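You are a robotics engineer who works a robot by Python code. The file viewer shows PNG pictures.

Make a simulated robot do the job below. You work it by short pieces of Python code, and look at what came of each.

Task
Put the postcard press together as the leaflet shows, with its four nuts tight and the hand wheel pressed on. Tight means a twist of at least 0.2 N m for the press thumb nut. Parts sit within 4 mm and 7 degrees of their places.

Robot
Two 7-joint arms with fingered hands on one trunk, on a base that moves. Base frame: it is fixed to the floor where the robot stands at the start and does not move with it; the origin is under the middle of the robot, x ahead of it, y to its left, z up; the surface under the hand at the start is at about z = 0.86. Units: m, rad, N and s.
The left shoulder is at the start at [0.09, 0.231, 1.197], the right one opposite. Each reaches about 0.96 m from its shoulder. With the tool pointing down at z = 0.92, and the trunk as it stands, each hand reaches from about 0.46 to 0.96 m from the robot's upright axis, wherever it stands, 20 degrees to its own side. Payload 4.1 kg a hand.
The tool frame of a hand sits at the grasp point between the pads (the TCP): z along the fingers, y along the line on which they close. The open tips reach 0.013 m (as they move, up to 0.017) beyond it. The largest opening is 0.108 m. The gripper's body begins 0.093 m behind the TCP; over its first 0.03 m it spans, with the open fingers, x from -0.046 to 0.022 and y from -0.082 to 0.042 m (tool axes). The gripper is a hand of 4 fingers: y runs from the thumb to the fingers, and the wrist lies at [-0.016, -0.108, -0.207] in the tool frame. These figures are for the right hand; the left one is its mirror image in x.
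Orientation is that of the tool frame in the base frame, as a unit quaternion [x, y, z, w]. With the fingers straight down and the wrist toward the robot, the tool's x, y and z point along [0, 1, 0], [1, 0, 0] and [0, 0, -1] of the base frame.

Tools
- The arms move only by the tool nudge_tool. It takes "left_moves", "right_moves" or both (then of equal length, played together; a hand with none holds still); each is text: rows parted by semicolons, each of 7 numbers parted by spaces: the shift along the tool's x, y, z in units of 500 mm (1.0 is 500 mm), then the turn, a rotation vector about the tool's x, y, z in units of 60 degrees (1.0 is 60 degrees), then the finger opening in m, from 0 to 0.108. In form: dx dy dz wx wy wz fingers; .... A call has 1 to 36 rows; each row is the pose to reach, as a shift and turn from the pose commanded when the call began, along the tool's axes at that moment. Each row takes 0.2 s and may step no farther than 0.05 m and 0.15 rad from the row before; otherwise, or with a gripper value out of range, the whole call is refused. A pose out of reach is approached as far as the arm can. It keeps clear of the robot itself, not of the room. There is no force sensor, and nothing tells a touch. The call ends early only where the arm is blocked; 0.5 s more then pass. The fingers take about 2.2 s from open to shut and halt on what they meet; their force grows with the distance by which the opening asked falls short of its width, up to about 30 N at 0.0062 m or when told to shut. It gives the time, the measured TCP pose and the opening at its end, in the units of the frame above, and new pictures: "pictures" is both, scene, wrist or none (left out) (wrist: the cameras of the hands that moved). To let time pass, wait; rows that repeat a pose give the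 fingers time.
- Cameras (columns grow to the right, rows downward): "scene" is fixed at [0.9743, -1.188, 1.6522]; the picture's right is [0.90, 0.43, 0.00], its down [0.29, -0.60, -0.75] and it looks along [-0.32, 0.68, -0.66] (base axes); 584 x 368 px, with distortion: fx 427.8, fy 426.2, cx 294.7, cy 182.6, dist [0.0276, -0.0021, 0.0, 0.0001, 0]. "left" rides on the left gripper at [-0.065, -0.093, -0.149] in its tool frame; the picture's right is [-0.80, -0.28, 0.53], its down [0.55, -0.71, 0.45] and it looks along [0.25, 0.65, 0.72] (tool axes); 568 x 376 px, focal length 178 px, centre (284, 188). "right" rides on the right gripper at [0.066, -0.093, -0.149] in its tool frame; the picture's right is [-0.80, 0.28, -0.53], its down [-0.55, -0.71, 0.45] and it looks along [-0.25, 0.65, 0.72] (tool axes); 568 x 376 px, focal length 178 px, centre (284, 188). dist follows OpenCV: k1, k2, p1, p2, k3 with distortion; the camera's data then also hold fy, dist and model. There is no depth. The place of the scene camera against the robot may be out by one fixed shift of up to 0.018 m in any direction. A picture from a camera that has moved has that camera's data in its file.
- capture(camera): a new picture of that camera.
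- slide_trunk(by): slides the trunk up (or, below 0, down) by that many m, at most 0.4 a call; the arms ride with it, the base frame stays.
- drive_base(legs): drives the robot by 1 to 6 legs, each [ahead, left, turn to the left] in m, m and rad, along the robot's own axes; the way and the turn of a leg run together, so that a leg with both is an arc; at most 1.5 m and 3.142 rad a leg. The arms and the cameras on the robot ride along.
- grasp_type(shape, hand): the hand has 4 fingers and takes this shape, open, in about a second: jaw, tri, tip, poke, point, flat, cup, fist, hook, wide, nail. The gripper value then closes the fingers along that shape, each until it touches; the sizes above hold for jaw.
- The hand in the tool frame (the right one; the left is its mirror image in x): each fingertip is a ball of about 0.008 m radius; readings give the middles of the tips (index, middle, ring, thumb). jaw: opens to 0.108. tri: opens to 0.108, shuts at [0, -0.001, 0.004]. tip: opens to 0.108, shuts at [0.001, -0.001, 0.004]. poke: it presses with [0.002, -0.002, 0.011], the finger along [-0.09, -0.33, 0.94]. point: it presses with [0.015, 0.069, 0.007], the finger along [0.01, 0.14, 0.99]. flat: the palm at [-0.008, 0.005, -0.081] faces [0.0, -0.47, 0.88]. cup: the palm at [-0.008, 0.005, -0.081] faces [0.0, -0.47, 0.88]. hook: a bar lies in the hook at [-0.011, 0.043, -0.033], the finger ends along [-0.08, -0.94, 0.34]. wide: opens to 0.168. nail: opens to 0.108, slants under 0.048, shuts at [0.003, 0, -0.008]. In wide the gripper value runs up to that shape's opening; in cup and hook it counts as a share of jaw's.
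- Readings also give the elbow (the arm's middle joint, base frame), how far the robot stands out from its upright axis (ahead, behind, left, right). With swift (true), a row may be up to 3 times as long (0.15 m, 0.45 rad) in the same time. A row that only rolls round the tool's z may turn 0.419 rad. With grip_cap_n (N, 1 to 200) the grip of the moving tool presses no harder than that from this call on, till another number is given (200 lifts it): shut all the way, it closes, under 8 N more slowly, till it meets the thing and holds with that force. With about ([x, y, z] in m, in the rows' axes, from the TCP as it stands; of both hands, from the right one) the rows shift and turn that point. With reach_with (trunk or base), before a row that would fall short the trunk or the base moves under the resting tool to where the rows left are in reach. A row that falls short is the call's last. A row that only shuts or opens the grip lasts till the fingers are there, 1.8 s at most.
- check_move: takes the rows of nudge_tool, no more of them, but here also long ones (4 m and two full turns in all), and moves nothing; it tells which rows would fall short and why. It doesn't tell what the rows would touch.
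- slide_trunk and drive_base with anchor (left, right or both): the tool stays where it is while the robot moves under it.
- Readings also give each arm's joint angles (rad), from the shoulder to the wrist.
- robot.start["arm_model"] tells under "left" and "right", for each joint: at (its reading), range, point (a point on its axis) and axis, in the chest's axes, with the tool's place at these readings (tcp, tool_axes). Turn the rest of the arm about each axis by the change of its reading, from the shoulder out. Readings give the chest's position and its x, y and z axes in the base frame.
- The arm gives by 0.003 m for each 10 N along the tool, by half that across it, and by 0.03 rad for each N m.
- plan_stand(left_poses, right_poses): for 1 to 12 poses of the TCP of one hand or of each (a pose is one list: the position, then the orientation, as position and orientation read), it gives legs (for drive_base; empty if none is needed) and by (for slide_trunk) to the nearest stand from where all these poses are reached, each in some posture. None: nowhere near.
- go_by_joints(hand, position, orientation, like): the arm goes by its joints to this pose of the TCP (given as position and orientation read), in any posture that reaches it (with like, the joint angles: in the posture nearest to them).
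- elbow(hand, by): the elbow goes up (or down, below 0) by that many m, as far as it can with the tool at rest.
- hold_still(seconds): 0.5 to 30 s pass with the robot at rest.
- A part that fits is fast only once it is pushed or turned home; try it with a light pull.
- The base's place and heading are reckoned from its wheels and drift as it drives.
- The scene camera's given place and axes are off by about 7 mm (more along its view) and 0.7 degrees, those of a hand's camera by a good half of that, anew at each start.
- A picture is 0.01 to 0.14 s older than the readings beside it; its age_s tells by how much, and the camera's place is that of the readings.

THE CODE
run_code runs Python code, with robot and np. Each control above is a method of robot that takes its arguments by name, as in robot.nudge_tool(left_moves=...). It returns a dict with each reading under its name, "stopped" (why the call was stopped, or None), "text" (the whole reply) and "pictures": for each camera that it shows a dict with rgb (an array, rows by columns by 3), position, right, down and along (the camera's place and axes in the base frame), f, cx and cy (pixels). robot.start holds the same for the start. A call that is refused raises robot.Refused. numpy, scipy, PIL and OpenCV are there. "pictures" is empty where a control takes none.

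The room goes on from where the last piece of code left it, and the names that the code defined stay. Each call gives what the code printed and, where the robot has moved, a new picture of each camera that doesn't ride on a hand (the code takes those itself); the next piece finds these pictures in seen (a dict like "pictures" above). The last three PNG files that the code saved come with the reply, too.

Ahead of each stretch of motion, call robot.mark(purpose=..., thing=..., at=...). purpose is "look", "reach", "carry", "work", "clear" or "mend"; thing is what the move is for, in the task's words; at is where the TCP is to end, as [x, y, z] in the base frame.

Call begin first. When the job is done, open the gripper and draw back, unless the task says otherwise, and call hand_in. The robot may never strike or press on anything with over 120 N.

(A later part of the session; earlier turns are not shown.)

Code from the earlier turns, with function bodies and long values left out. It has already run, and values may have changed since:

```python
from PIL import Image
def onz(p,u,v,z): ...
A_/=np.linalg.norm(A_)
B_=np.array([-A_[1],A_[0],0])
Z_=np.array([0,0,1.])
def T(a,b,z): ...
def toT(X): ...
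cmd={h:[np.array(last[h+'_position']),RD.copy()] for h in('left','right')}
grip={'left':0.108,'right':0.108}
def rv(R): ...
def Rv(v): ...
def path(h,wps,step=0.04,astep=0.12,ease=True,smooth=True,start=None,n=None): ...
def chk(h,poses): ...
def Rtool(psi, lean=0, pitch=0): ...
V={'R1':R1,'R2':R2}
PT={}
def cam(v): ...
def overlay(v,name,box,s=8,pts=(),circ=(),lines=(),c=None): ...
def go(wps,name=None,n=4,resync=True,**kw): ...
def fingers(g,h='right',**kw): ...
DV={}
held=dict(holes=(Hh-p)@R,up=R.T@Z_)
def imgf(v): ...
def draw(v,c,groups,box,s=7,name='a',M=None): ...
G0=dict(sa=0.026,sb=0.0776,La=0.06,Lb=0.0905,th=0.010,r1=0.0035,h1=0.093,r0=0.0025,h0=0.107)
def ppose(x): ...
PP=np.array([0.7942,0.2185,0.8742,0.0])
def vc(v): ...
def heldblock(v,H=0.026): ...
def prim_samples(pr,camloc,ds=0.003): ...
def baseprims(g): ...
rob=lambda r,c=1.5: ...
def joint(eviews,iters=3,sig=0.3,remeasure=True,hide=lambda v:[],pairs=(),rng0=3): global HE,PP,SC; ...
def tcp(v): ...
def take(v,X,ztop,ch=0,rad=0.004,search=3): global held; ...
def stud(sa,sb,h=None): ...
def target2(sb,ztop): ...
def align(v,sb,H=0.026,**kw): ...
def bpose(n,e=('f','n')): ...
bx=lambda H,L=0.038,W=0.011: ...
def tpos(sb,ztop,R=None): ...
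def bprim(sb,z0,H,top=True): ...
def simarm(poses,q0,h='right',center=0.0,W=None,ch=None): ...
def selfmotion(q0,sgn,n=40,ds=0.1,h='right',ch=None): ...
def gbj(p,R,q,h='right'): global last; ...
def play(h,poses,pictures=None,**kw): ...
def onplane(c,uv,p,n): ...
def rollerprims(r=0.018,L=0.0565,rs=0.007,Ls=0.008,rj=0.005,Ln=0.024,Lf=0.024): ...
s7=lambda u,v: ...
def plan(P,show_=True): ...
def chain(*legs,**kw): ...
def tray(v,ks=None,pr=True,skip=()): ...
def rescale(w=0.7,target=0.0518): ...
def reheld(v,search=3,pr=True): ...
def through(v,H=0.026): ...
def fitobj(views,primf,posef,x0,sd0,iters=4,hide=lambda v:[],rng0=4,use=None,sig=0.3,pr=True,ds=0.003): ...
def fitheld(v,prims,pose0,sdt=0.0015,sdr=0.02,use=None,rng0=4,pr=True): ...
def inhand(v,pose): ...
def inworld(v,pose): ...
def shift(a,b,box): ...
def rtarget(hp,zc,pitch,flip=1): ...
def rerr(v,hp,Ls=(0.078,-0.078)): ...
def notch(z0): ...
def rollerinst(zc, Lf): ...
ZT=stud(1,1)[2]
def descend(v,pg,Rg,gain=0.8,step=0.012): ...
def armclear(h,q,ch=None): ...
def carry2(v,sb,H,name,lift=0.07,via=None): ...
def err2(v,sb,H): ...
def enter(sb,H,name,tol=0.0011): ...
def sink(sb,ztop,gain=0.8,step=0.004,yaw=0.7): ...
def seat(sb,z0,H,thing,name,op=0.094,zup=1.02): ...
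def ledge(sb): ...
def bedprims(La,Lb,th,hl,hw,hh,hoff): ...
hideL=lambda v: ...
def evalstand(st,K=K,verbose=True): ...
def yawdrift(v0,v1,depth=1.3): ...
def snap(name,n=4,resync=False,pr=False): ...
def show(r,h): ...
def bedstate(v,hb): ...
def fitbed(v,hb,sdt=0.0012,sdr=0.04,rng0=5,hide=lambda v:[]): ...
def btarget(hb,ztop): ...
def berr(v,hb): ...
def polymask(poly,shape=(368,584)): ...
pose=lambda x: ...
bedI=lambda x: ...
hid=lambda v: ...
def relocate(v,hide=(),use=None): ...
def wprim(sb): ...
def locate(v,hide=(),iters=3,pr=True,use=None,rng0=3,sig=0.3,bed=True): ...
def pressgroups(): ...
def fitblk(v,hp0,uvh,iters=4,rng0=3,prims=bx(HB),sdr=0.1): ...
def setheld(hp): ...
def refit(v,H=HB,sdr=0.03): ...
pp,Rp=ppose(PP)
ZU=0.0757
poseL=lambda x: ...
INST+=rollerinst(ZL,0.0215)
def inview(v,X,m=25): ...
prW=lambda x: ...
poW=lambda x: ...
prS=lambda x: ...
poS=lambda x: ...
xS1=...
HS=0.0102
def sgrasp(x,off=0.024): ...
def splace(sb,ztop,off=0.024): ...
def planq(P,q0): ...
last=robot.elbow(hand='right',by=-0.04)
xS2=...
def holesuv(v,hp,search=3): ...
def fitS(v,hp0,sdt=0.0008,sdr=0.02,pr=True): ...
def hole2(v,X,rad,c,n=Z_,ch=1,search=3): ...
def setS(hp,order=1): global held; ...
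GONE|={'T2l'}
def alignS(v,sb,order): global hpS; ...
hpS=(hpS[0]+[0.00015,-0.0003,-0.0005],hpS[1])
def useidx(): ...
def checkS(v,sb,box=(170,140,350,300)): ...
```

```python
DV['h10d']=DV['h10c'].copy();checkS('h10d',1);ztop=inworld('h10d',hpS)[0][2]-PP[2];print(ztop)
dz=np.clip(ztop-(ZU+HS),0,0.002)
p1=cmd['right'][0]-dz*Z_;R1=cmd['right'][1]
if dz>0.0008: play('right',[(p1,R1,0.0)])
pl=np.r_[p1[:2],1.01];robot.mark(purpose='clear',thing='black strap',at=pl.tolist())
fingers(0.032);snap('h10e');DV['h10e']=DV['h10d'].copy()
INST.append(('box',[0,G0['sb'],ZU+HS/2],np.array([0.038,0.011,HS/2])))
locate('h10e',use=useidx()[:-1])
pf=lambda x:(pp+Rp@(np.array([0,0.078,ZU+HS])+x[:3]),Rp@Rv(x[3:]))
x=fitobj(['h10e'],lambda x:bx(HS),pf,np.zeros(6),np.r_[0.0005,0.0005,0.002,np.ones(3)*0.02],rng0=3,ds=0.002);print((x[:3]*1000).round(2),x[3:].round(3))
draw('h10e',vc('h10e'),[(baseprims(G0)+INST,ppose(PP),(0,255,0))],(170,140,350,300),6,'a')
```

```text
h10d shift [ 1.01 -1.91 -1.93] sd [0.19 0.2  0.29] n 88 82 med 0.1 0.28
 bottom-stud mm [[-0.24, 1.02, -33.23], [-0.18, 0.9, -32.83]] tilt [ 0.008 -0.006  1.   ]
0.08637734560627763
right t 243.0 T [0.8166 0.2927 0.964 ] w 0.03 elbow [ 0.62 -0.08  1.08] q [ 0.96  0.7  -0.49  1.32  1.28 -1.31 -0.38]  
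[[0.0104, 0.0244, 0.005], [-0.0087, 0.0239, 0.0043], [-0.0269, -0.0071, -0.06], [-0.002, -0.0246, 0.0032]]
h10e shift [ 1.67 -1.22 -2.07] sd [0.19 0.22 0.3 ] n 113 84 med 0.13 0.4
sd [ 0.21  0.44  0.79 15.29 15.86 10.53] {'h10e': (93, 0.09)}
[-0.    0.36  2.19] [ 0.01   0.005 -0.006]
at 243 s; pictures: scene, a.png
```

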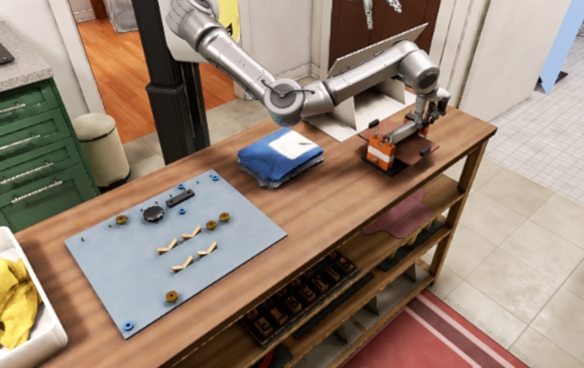

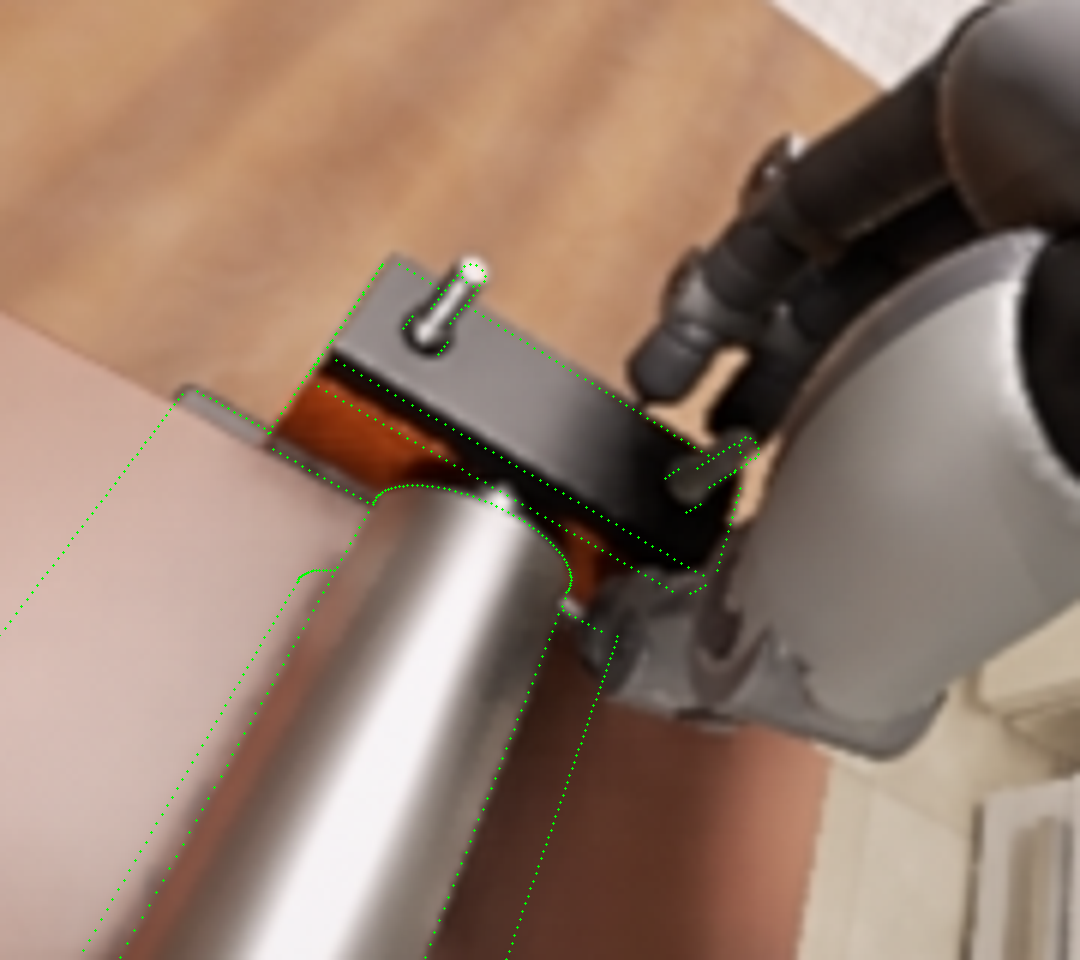

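```python
HS=0.012;ZS=ZU+HS;INST[-1]=('box',[0,G0['sb'],ZU+HS/2],np.array([0.038,0.011,HS/2]))
xS1=np.r_[xS1[:2],0.8772,xS1[3],0.038,0.011,0.012]
pg,Rg=sgrasp(xS1,0.026);pg[2]=0.8790
w=[(pl,),(T(0.80,0.16,1.02),Rtool(80,0,-1)),(T(0.73,-0.20,0.98),Rtool(30,0,-1)),(T(0.60,-0.39,0.94),Rtool(5,0,-1),0.031),(pg+0.04*Z_,Rg,0.031),(pg+0.026*Z_,Rg,0.031)]
P=path('right',w);Q=plan(P+path('right',[(pg,Rg)],start=P[-1][:2]));print(Q[::2].round(2));chk('right',P);0
```

```text
rows 25 err 0.0 end q [-0.9   0.44  0.84  2.41  0.79 -1.2   0.31] min margin [0.22 0.84 1.63 0.06 1.55 0.62 2.56] j6 -1.39 -1.2 j2max 1.23 elbow end [ 0.11 -0.44  1.  ] min elbow z 1.001 leaf 0.104
[[ 1.    0.7  -0.49  1.28  1.3  -1.33 -0.4 ]
 [ 0.93  0.8  -0.43  1.47  1.31 -1.38 -0.27]
 [ 0.77  0.95 -0.34  1.7   1.31 -1.39 -0.14]
 [ 0.56  1.08 -0.22  1.9   1.28 -1.35  0.03]
 [ 0.31  1.18 -0.06  2.06  1.23 -1.3   0.19]
 [ 0.02  1.23  0.16  2.16  1.17 -1.26  0.32]
 [-0.25  1.19  0.39  2.23  1.11 -1.27  0.4 ]
 [-0.44  1.1   0.57  2.27  1.05 -1.3   0.43]
 [-0.61  0.96  0.72  2.35  0.99 -1.32  0.45]
 [-0.75  0.81  0.84  2.39  0.96 -1.32  0.43]
 [-0.86  0.66  0.93  2.4   0.94 -1.29  0.4 ]
 [-0.93  0.49  0.92  2.46  0.87 -1.25  0.37]
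 [-0.9   0.44  0.84  2.41  0.79 -1.2   0.31]]
every row is in reach
right fingertips at the last pose, as now bent (base frame): [[0.366, -0.593, 0.903], [0.359, -0.61, 0.904], [0.321, -0.614, 0.968], [0.316, -0.585, 0.904]]
at 243 s; pictures: scene
```

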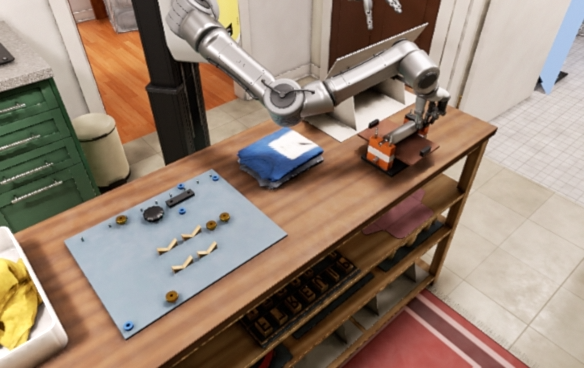

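```python
robot.mark(purpose='reach',thing='black strap',at=pg.tolist())
play('right',P);snap('g11h');tray('g11h')
v='g11h';p,R=tcp(v);print(toT(p),toT(cmd['right'][0]),rv(R.T@cmd['right'][1]))
for k in ('T1l','T1r'):
    u=hole2(v,PT[k],0.004,vc(v));print(k,toT(onz(vc(v),*u,0.8772)-PT[k])*1000)
draw(v,vc(v),[(prS(xS1),poS(xS1),(0,255,255))],(170,140,350,300),6,'a')
Image.fromarray(V[v]['rgb']).resize((1136,752),Image.LANCZOS).save('b.png');print(last['right_fingertips'])
```

```text
right t 248.5 T [ 0.5495 -0.4071  0.9092] w 0.0298 elbow [ 0.11 -0.44  1.  ] q [-0.88  0.44  0.94  2.46  0.86 -1.31  0.31]  
g11h shift T mm [ 0.8975 -1.581  -1.7815] res {'N1': [-0.2, 0.6], 'N2': [0.0, 0.7], 'N3': [-0.0, -0.3], 'P1': [-0.3, -0.0], 'P2': [0.1, 0.2], 'T1l': [0.4, -0.5]}
[ 0.5517 -0.4048  0.906 ] [ 0.5515 -0.4035  0.905 ] [ 0.0026 -0.0002 -0.0014]
T1l [-0.723   0.1107  0.0347]
T1r [-0.5291  0.4215  0.0055]
[[0.0104, 0.0244, 0.005], [-0.0096, 0.0232, 0.0043], [-0.0269, -0.0071, -0.06], [-0.002, -0.0246, 0.0032]]
at 248 s; pictures: scene, a.png, b.png
```

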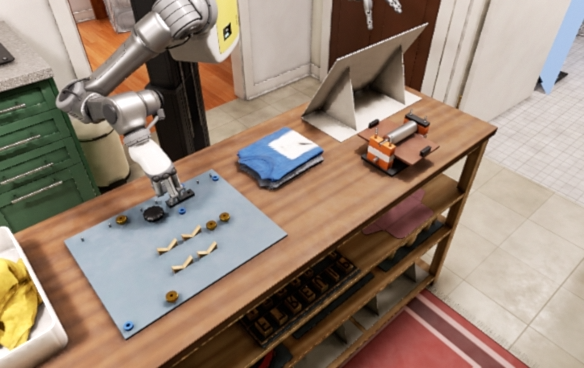

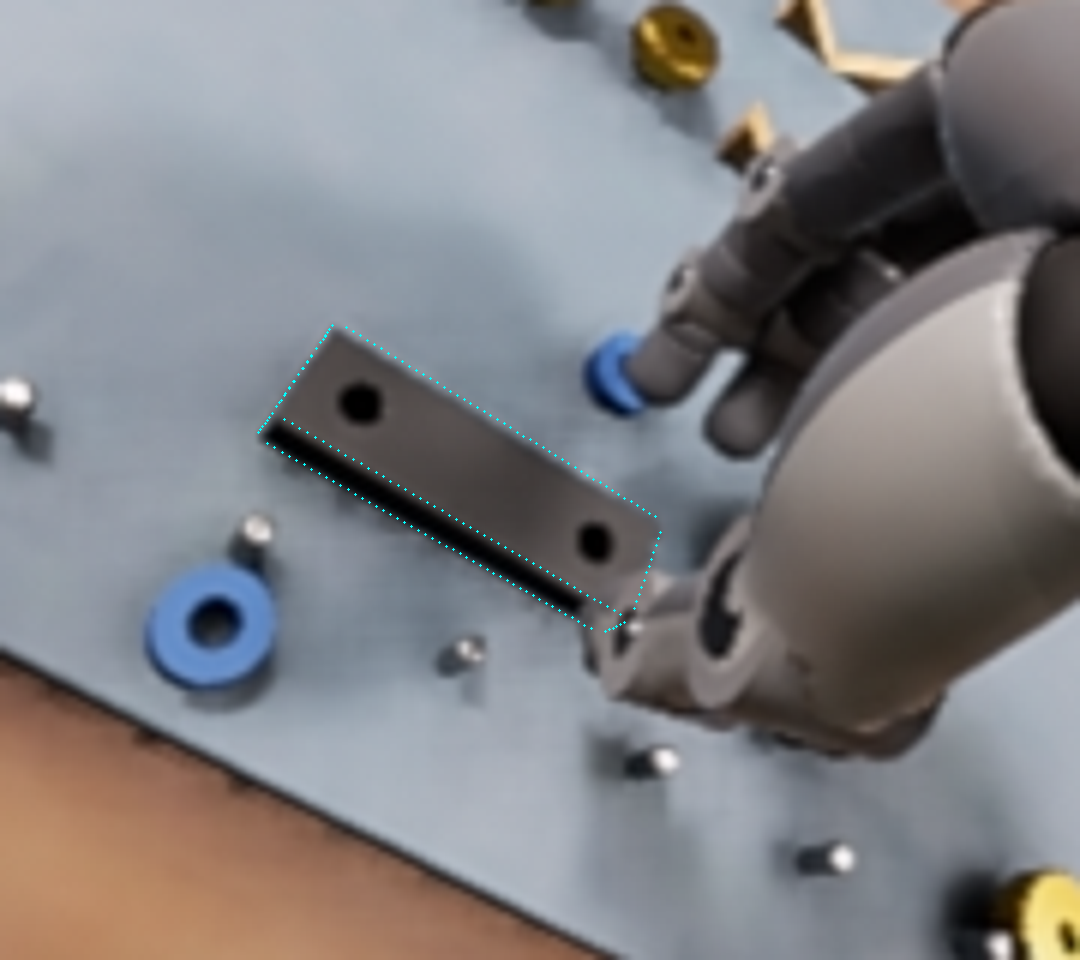

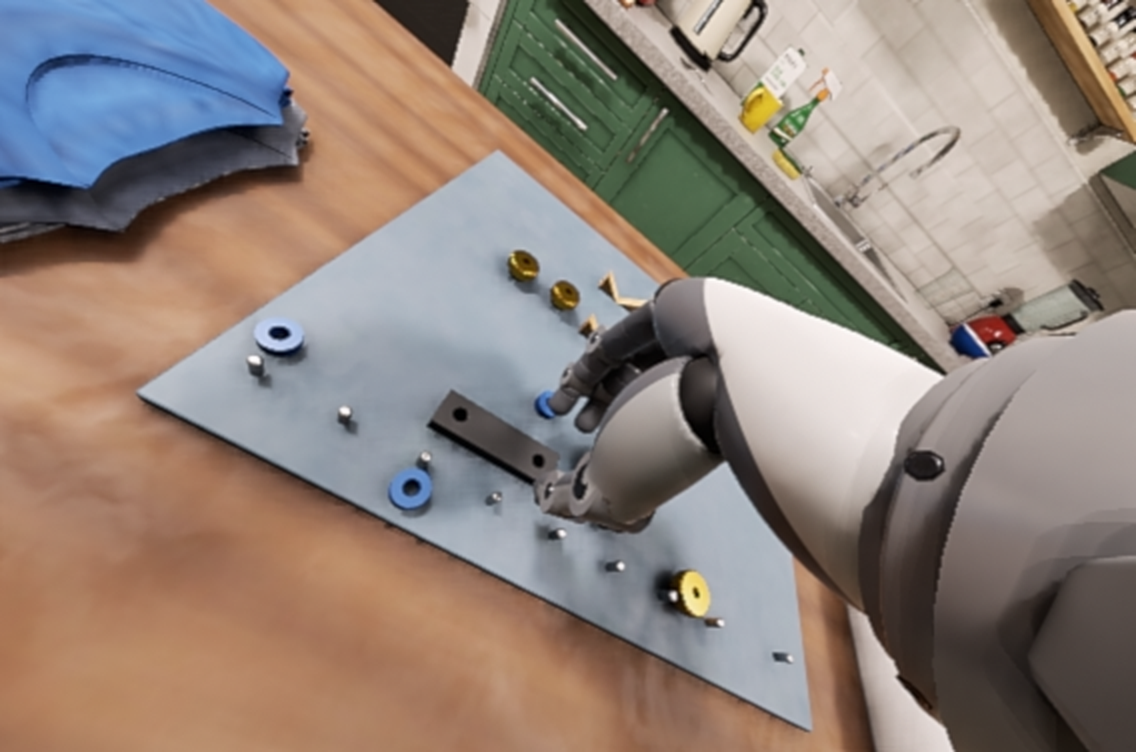

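```python
xS1[0]-=0.0005;pg,Rg=sgrasp(xS1,0.026);pg[2]=0.8782
descend('g11h',pg,Rg,gain=0.9,step=0.011);snap('g11a');tray('g11a',skip=('T1l','T1r'))
p,R=tcp('g11a');print('TCP',toT(p),toT(pg));hp=inhand('g11a',poS(xS1));print(hp[0]*1000)
if abs(hp[0][1])<0.003 and p[2]<0.8805:
    fingers(0.0,grip_cap_n=15);snap('g11b');tray('g11b',skip=('T1l','T1r'))
    v='g11b';c,Rs=poS(xS1);Hh=np.array([onz(vc(v),*hole2(v,c+s*0.026*Rs[:,0],0.004,vc(v)),0.8772) for s in (1,-1)]);print(toT(Hh),np.linalg.norm(Hh[0]-Hh[1]))
    u=Hh[0]-Hh[1];u/=np.linalg.norm(u);hpS=inhand(v,(Hh.mean(0),np.array([u,np.cross(Z_,u),Z_]).T));print(hpS[0]*1000,rv(hpS[1]@np.diag([1,-1,-1])))
    draw(v,vc(v),[(bx(HS),inworld(v,hpS),(0,255,255))],(190,160,330,280),7,'a')
```

```text
right t 249.8 T [ 0.548  -0.4052  0.8816] w 0.0298 elbow [ 0.11 -0.43  0.98] q [-0.86  0.4   0.88  2.43  0.8  -1.27  0.27]  
g11a shift T mm [ 1.3488 -0.541  -1.2563] res {'N1': [-0.3, 0.3], 'N2': [0.1, 0.4], 'N3': [0.1, -0.7], 'P1': [-0.3, -0.1], 'P2': [0.4, -0.0]}
TCP [ 0.5506 -0.4037  0.8796] [ 0.551  -0.4035  0.8782]
[25.6831  0.3215  2.4088]
right t 250.9 T [ 0.5479 -0.4052  0.8813] w 0.0172 elbow [ 0.11 -0.43  0.98] q [-0.86  0.4   0.88  2.43  0.8  -1.27  0.27]  
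[[0.0103, 0.0141, 0.0052], [-0.0102, 0.0149, 0.0038], [-0.0265, -0.0075, -0.0615], [-0.0006, -0.0195, 0.0027]]
g11b shift T mm [ 1.3065 -0.466  -1.2169] res {'N1': [-0.3, 0.3], 'N3': [0.1, -0.7], 'P1': [-0.2, 0.0], 'P2': [0.5, 0.0]}
[[ 0.5473 -0.3522  0.8772]
 [ 0.5492 -0.4036  0.8772]] 0.05151494363718153
[25.8107 -1.7228  2.1176] [ 0.016  -0.0009 -0.0188]
at 251 s; pictures: scene, a.png
```

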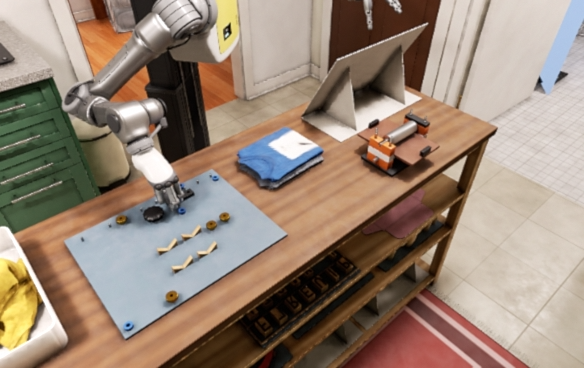

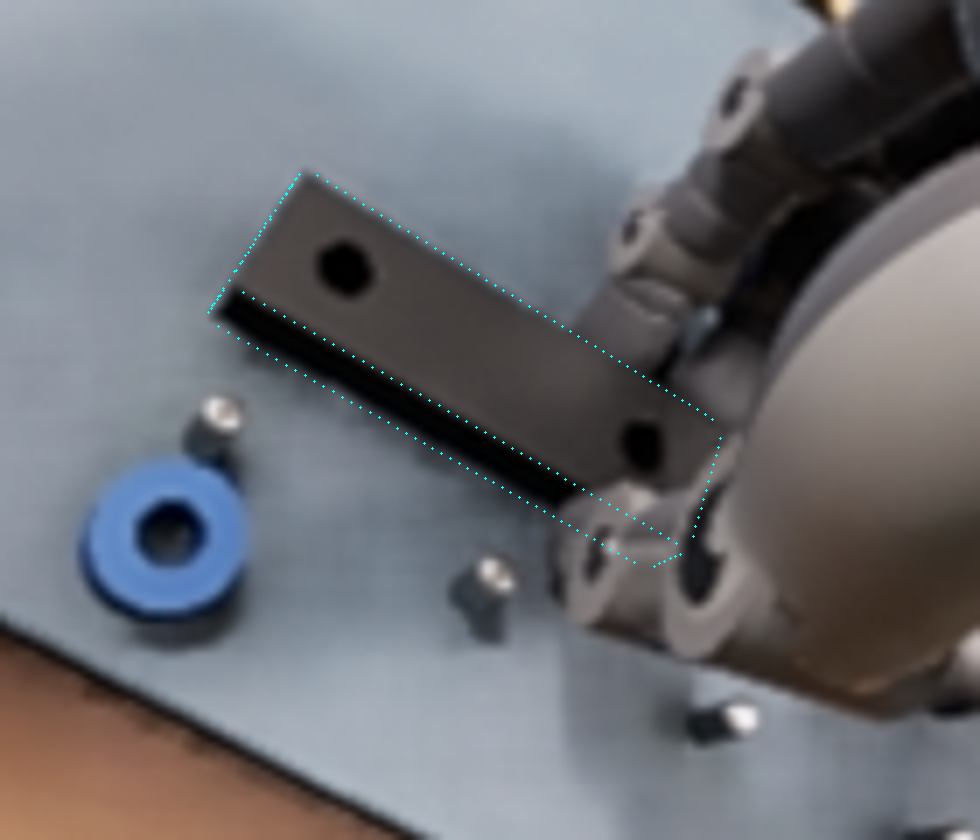

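```python
Hh=np.array([onz(vc(v),*hole2(v,c+s*0.026*Rs[:,0],0.004,vc(v)),0.8765) for s in (1,-1)]);u=Hh[0]-Hh[1];u/=np.linalg.norm(u)
hpS=inhand(v,(Hh.mean(0),np.array([u,np.cross(Z_,u),Z_]).T));hpS0=hpS;setS(hpS,-1);GONE|={'T1l','T1r'}
pt,Rt=target2(-1,ZT+HS+0.011);cmd['right'][0]=0.5*(cmd['right'][0]+tcp(v)[0]);p0=cmd['right'][0]
w=[(p0+0.012*Z_,),(p0+0.05*Z_+0.02*A_,),(T(0.72,-0.22,0.98),Rtool(30,0,-1)),(np.r_[pt[:2],1.022]-0.05*B_,Rt),(pt+0.008*Z_,Rt),(pt,Rt)]
P=path('right',w);Q=plan(P+path('right',[(pt-0.046*Z_,Rt)],start=(pt,Rt)))
robot.mark(purpose='carry',thing='black strap',at=(pt-0.04*Z_).tolist())
play('right',P);snap('h11a');print(last['right_fingertips'])
h=fitS('h11a',hpS,sdr=0.012);print(h[0]*1000)
DV['h11a']=T(0.0008,-0.0018,-0.0008)
checkS('h11a',-1)
Image.fromarray(V['h11a']['rgb']).resize((1136,752),Image.LANCZOS).save('b.png')
```

```text
rows 22 err 0.0 end q [ 0.7   0.95 -0.34  1.58  1.42 -1.34 -0.43] min margin [0.3  0.84 1.61 0.07 1.34 0.59 2.57] j6 -1.42 -1.28 j2max 1.23 elbow end [ 0.61 -0.21  1.08] min elbow z 0.989 leaf 0.152
right t 255.4 T [0.8179 0.1373 1.0064] w 0.0149 elbow [ 0.62 -0.22  1.1 ] q [ 0.74  1.   -0.3   1.63  1.46 -1.41 -0.37]  
[[0.0103, 0.0141, 0.0052], [-0.0092, 0.0149, 0.0039], [-0.0262, -0.0043, -0.0709], [-0.0013, -0.0181, 0.0037]]
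 strap change mm [ 0.17 -0.4   0.11] rad [-0.012  0.026  0.039] holes [ True  True] [ 0.13 -0.08 -0.23  0.2 ]
[25.8082 -1.7026  2.9343]
h11a shift [ 1.48 -3.22 -0.8 ] sd [0.29 0.32 0.4 ] n 281 50 med 0.26 0.53
 bottom-stud mm [[0.65, -3.11, 8.85], [0.71, -3.11, 9.22]] tilt [ 0.007 -0.002  1.   ]
at 255 s; pictures: scene, a.png, b.png
```

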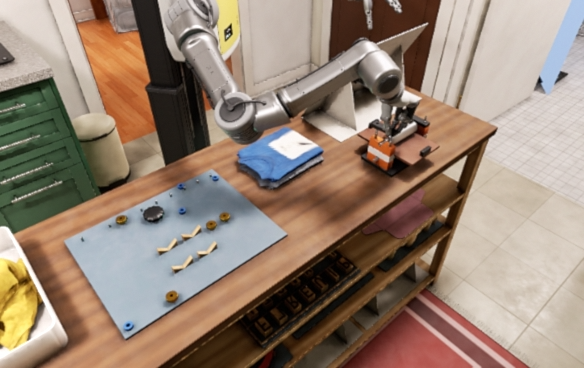

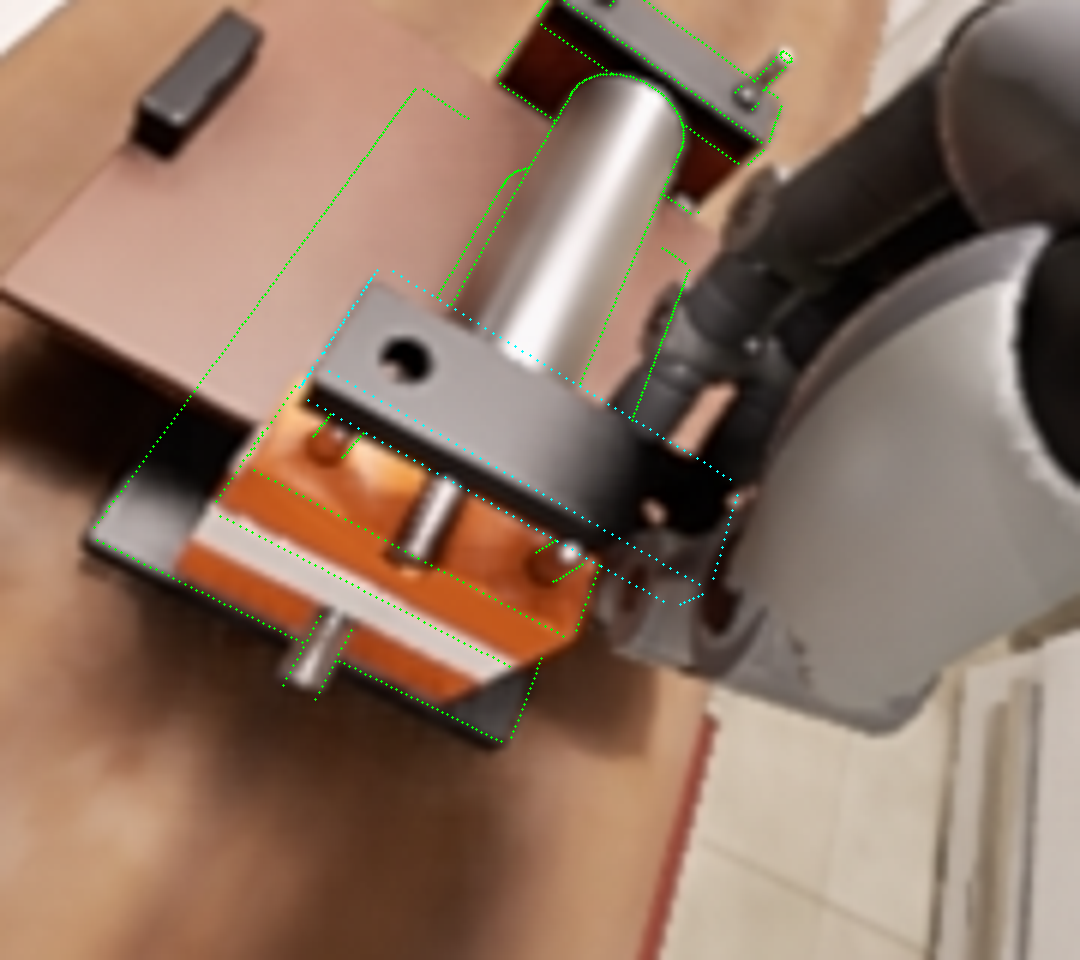

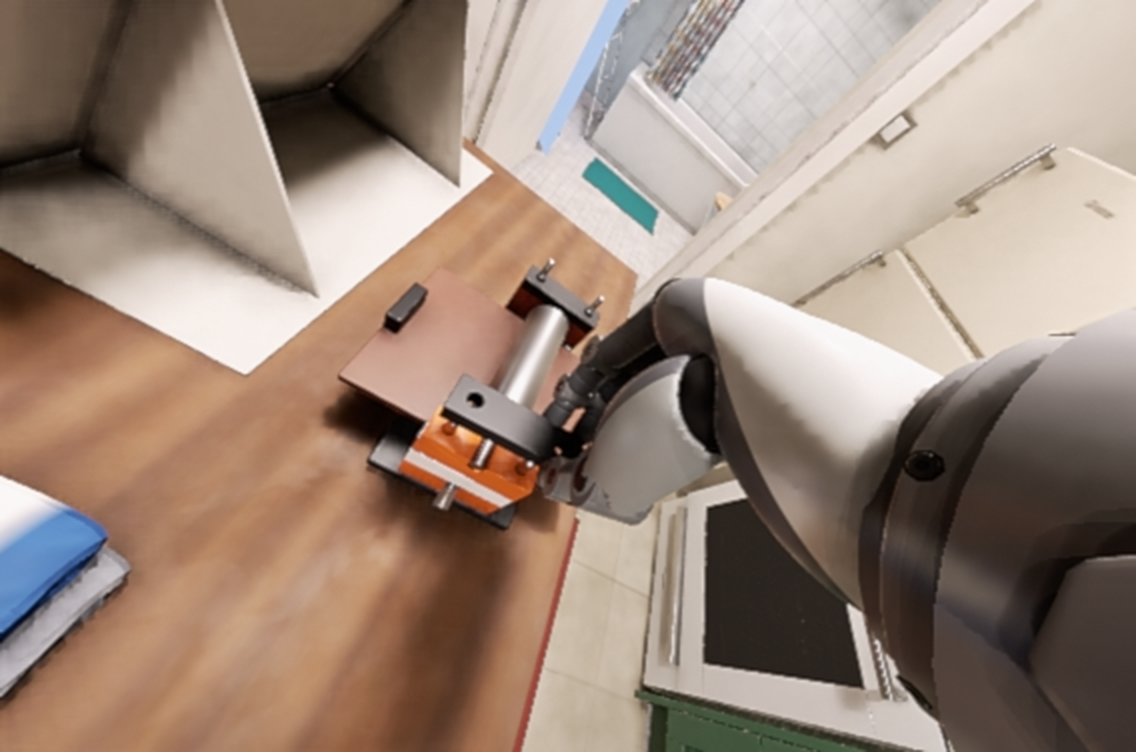

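```python
hpS=fitS('h11a',hpS0,sdt=np.array([0.001,0.0015,0.0004]),sdr=np.array([0.004,0.005,0.06]));print(hpS[0]*1000);setS(hpS,-1)
checkS('h11a',-1)
sink(-1,ZT+HS+0.0025,gain=0.85,step=0.003,yaw=0.95);snap('h11b');DV['h11b']=DV['h11a'].copy()
hpS=fitS('h11b',hpS,sdt=np.array([0.001,0.001,0.0004]),sdr=np.array([0.003,0.003,0.02]));setS(hpS,-1);checkS('h11b',-1)
```

```text
strap change mm [ 0.1  -0.51 -0.13] rad [-0.001  0.003  0.062] holes [ True  True] [ 0.2   0.15 -0.25 -0.03]
[25.7316 -1.8121  2.6967]
h11a shift [ 1.38 -3.2  -0.79] sd [0.3  0.33 0.4 ] n 275 51 med 0.25 0.6
 bottom-stud mm [[0.43, -2.0, 9.05], [0.6, -5.19, 9.27]] tilt [ 0.005 -0.003  1.   ]
right t 256.5 T [0.8176 0.1405 0.9998] w 0.0148 elbow [ 0.62 -0.22  1.08] q [ 0.73  1.   -0.3   1.66  1.41 -1.39 -0.3 ]  
 strap change mm [-0.05 -0.47 -0.25] rad [-0.     0.001 -0.002] holes [ True  True] [ 0.26  0.18 -0.34 -0.1 ]
h11b shift [ 0.43 -2.73 -0.12] sd [0.28 0.31 0.38] n 270 55 med 0.26 0.41
 bottom-stud mm [[0.31, 0.61, 3.29], [0.38, 0.46, 3.45]] tilt [ 0.003 -0.005  1.   ]
at 257 s; pictures: scene, a.png
```

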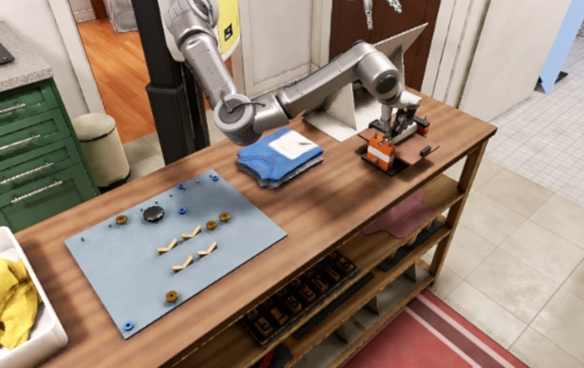

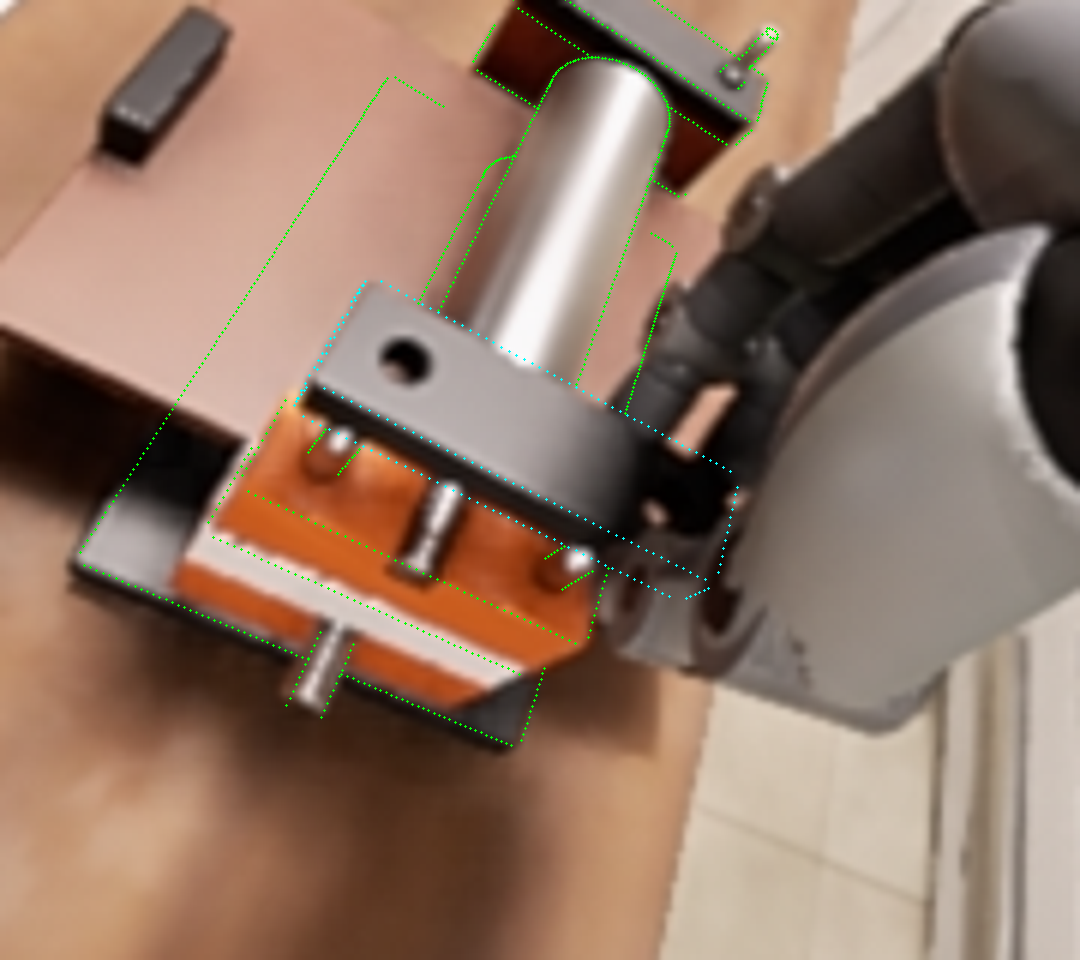

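```python
sink(-1,ZT-0.004,gain=0.5,step=0.005);snap('h11c');DV['h11c']=DV['h11b'].copy();checkS('h11c',-1);print(last['right_fingertips'])
```

```text
right t 257.8 T [0.8183 0.1419 0.9811] w 0.0147 elbow [ 0.61 -0.22  1.08] q [ 0.7   0.98 -0.31  1.65  1.4  -1.36 -0.32]  
h11c shift [ 1.45 -2.67 -0.15] sd [0.27 0.29 0.35] n 267 51 med 0.26 0.45
 bottom-stud mm [[0.11, 0.23, -15.3], [0.18, 0.02, -15.2]] tilt [ 0.002 -0.003  1.   ]
[[0.0103, 0.0141, 0.0052], [-0.0092, 0.0149, 0.0039], [-0.0262, -0.0043, -0.0709], [-0.0013, -0.0181, 0.0037]]
at 258 s; pictures: scene, a.png
```

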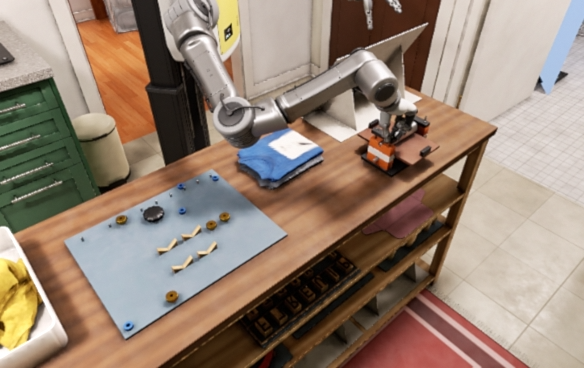

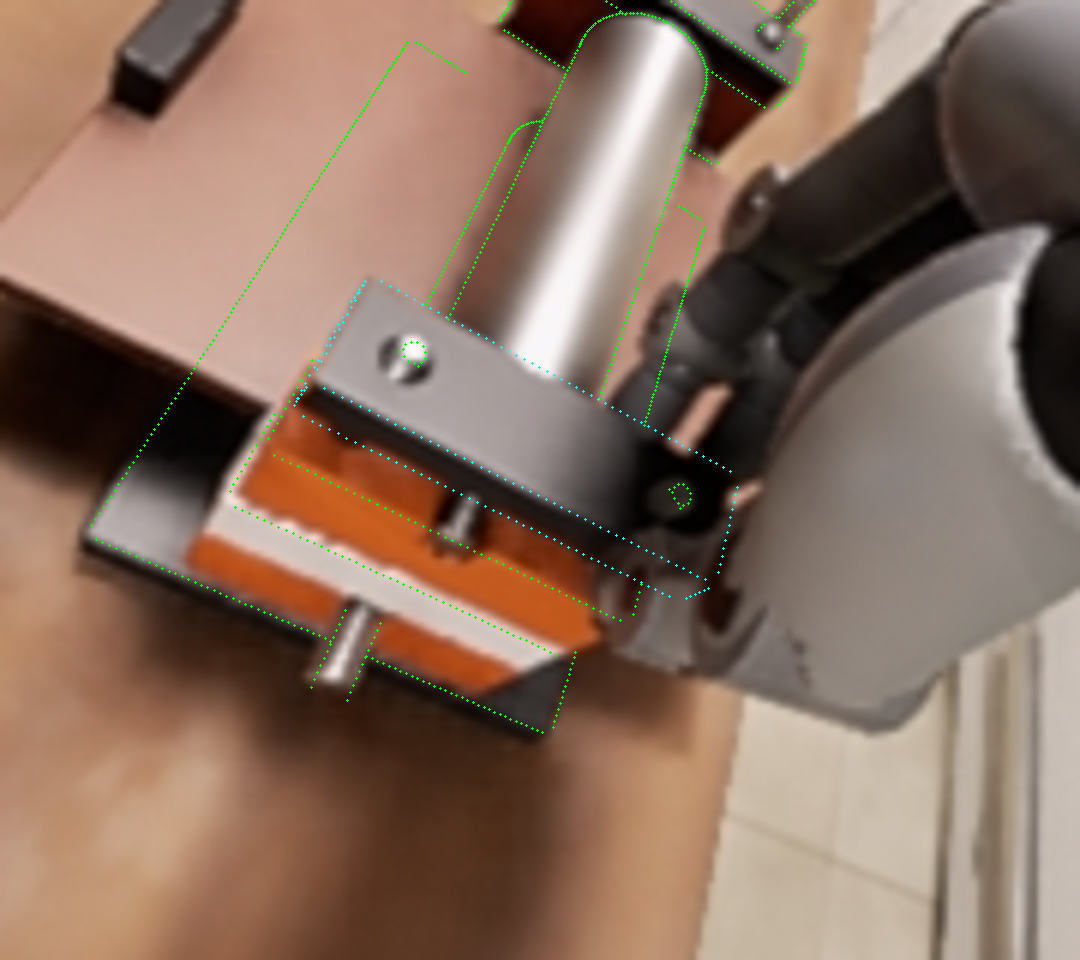

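```python
sink(-1,PP[2]+0.095,gain=0.6,step=0.004)
pl=np.r_[cmd['right'][0][:2],1.01];robot.mark(purpose='clear',thing='black strap',at=pl.tolist())
fingers(0.030);snap('h11d');DV['h11d']=DV['h11c'].copy()
INST.append(('box',[0,-G0['sb'],ZU+HS/2],np.array([0.038,0.011,HS/2])))
locate('h11d',use=useidx()[:-1])
pf=lambda x:(pp+Rp@(np.array([0,-0.078,ZU+HS])+x[:3]),Rp@Rv(x[3:6]))
x=fitobj(['h11d'],lambda x:bx(HS+x[6]),pf,np.zeros(7),np.r_[0.0005,0.0005,0.003,np.ones(3)*0.03,0.002],rng0=3,ds=0.002);print((x[:3]*1000).round(2),x[3:].round(4))
draw('h11d',vc('h11d'),[(baseprims(G0)+INST,ppose(PP),(0,255,0))],(170,120,350,290),6,'a')
Image.fromarray(overlay('h11d',None,(200,170,310,270),9,c=vc('h11d'))).save('b.png')
```

```text
right t 258.9 T [0.8173 0.1397 0.9693] w 0.0138 elbow [ 0.61 -0.22  1.07] q [ 0.68  0.97 -0.31  1.65  1.38 -1.34 -0.32]  
right t 260.4 T [0.8175 0.1398 0.9693] w 0.0281 elbow [ 0.61 -0.22  1.07] q [ 0.68  0.97 -0.31  1.65  1.38 -1.34 -0.32]  
[[0.009, 0.0229, 0.0058], [-0.0104, 0.0236, 0.0039], [-0.0273, -0.0072, -0.0613], [-0.0006, -0.0222, 0.0029]]
h11d shift [ 1.01 -3.27  0.71] sd [0.25 0.27 0.33] n 299 58 med 0.25 0.47
sd [ 0.2   0.4   0.73 18.39 17.76 10.61  0.55] {'h11d': (114, 0.13)}
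[-0.54  0.38  1.14] [-0.      0.0177 -0.0045 -0.0018]
at 260 s; pictures: scene, a.png, b.png
```

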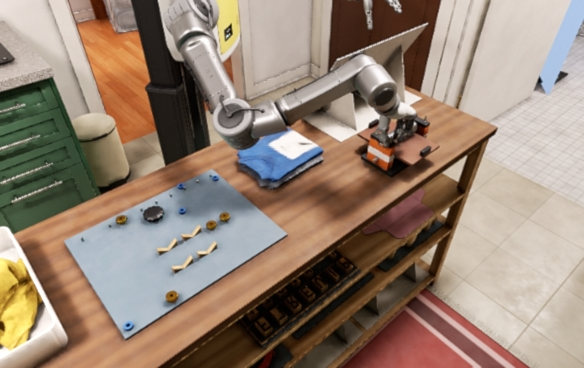

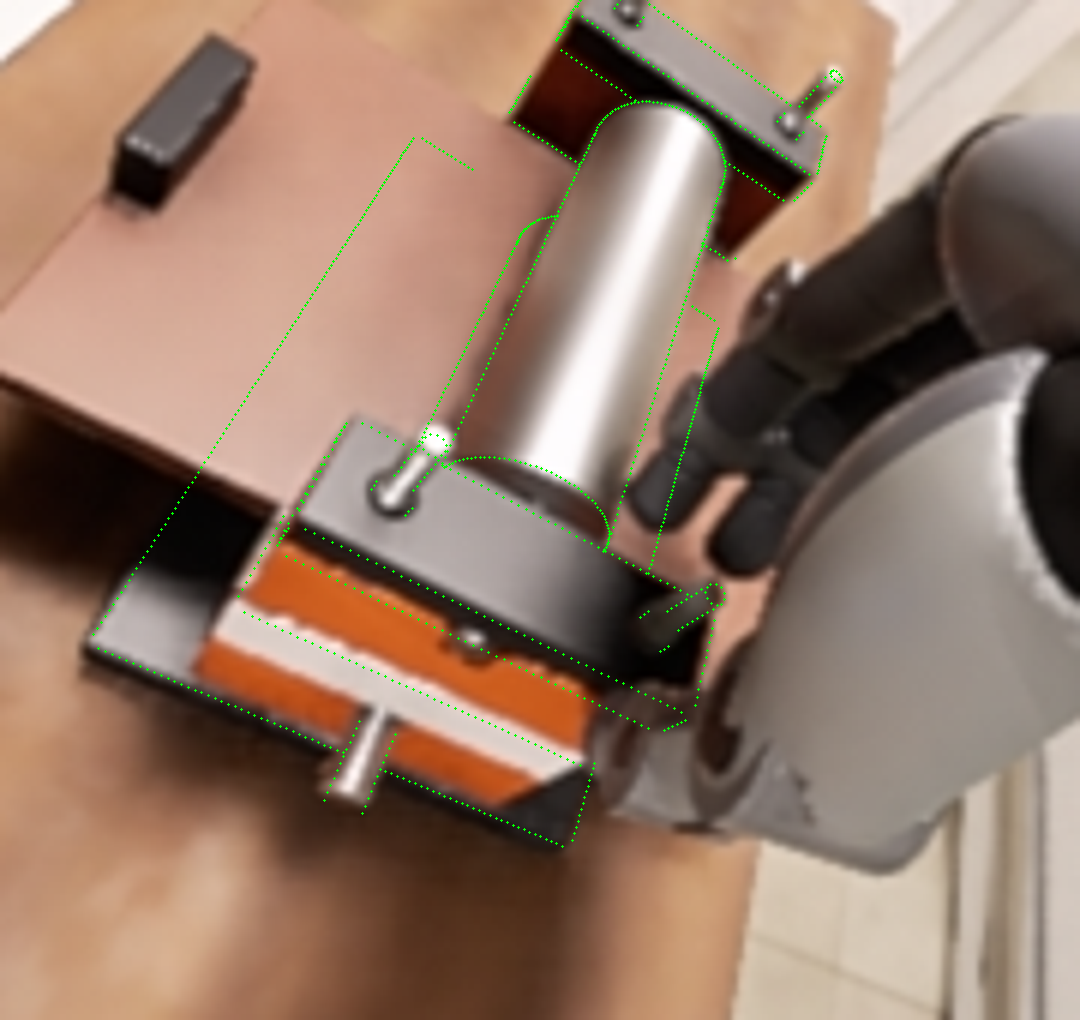

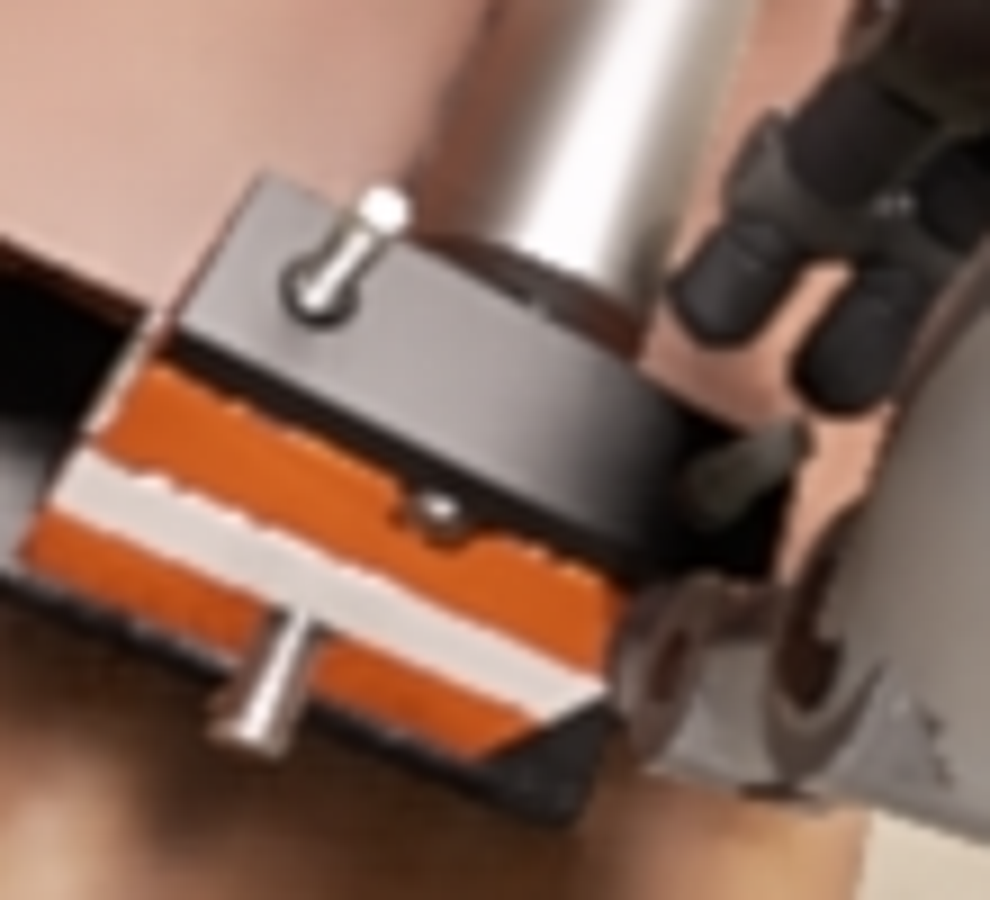

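```python
go([(np.r_[pl[:2],1.015],)])
robot.mark(purpose='reach',thing='blue spacer',at=(PT['P1']+0.003*Z_).tolist())
last=robot.grasp_type(shape='nail',hand='right');grip['right']=0.108;print(last['right_fingertips'],last['right_width'])
snap('u11');DV['u11']=DV['h11d'].copy();locate('u11',use=useidx())
Image.fromarray(overlay('u11',None,(170,120,350,290),6,c=vc('u11'))).save('a.png')
Rg=Rtool(85,0,0);pg=np.r_[PT['P1'][:2],0.875]
w=[(T(0.78,0.02,1.0),Rtool(86,0,0),0.08),(T(0.60,-0.22,0.96),Rg,0.04),(pg+0.045*Z_,Rg,0.029),(pg+0.03*Z_,Rg,0.029)]
P=path('right',w);Q=plan(P+path('right',[(pg,Rg)],start=P[-1][:2]))
```

```text
right t 261.3 T [0.8169 0.1402 1.017 ] w 0.0282 elbow [ 0.62 -0.22  1.1 ] q [ 0.74  1.   -0.3   1.66  1.42 -1.4  -0.28]  
[[0.0001, 0.059, 0.0037], [-0.0098, -0.0047, -0.0475], [-0.0263, -0.0076, -0.0601], [-0.0068, -0.0601, 0.0013]] 0.1052
u11 shift [ 0.75 -2.98  0.53] sd [0.25 0.24 0.39] n 428 74 med 0.27 0.42
rows 16 err 0.0 end q [-0.8   0.77  0.78  2.35  1.65 -1.41 -0.84] min margin [0.33 1.17 1.67 0.13 1.1  0.57 2.16] j6 -1.44 -1.29 j2max 1.28 elbow end [ 0.22 -0.49  1.04] min elbow z 1.037 leaf 0.154
at 262 s; pictures: scene, a.png
```

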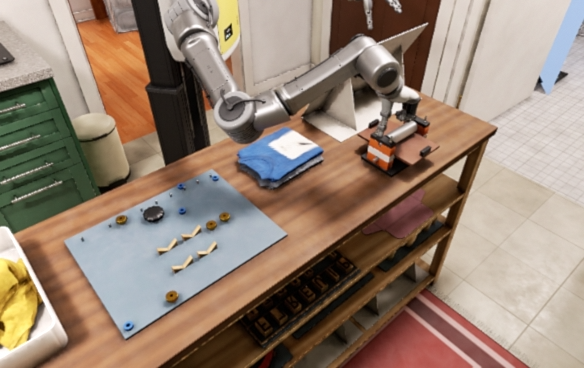

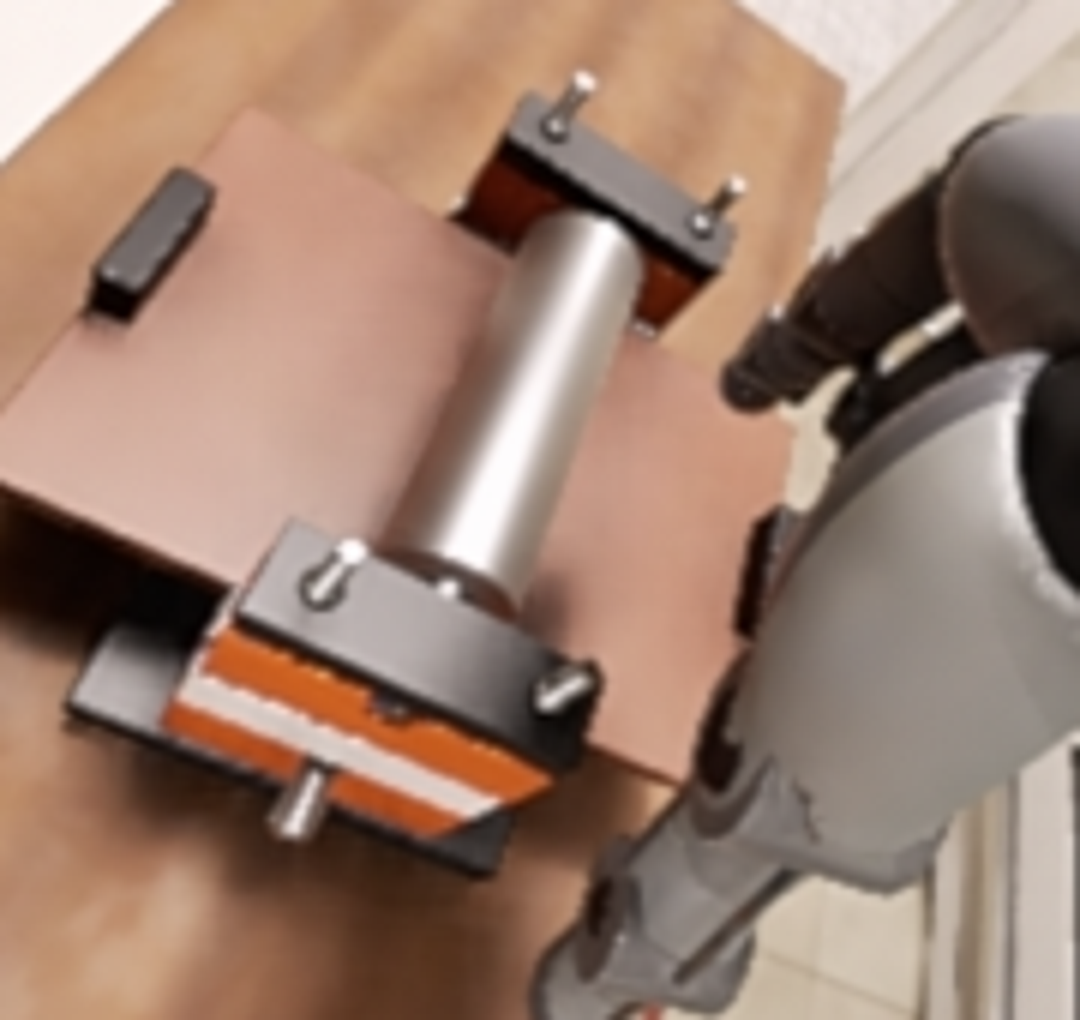

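```python
play('right',P);snap('p1h');tray('p1h');v='p1h';p,R=tcp(v);print(toT(p),toT(cmd['right'][0]),rv(R.T@cmd['right'][1]));print(last['right_fingertips'])
ft=np.array(last['right_fingertips'])
Image.fromarray(overlay(v,None,(210,160,330,280),8,c=vc(v),circ=[(PT['P1'],0.009,Z_),(PT['P1'],0.004,Z_)]+[(p+R@ft[i],0.008) for i in (0,3)])).save('a.png')
Image.fromarray(V[v]['rgb']).resize((1136,752),Image.LANCZOS).save('b.png')
```

```text
right t 266.2 T [ 0.5339 -0.2596  0.9052] w 0.0279 elbow [ 0.23 -0.49  1.03] q [-0.79  0.76  0.88  2.4   1.7  -1.48 -0.78]  
p1h shift T mm [ 1.2278 -2.7392  0.4764] res {'N1': [0.0, 0.1]}
[ 0.5366 -0.2589  0.9043] [ 0.5376 -0.2612  0.905 ] [-0.0001 -0.0029 -0.0032]
[[0.0008, 0.0228, -0.0069], [-0.0102, -0.0038, -0.0514], [-0.0263, -0.0076, -0.0601], [-0.0004, -0.0235, -0.0086]]
at 266 s; pictures: scene, a.png, b.png
```

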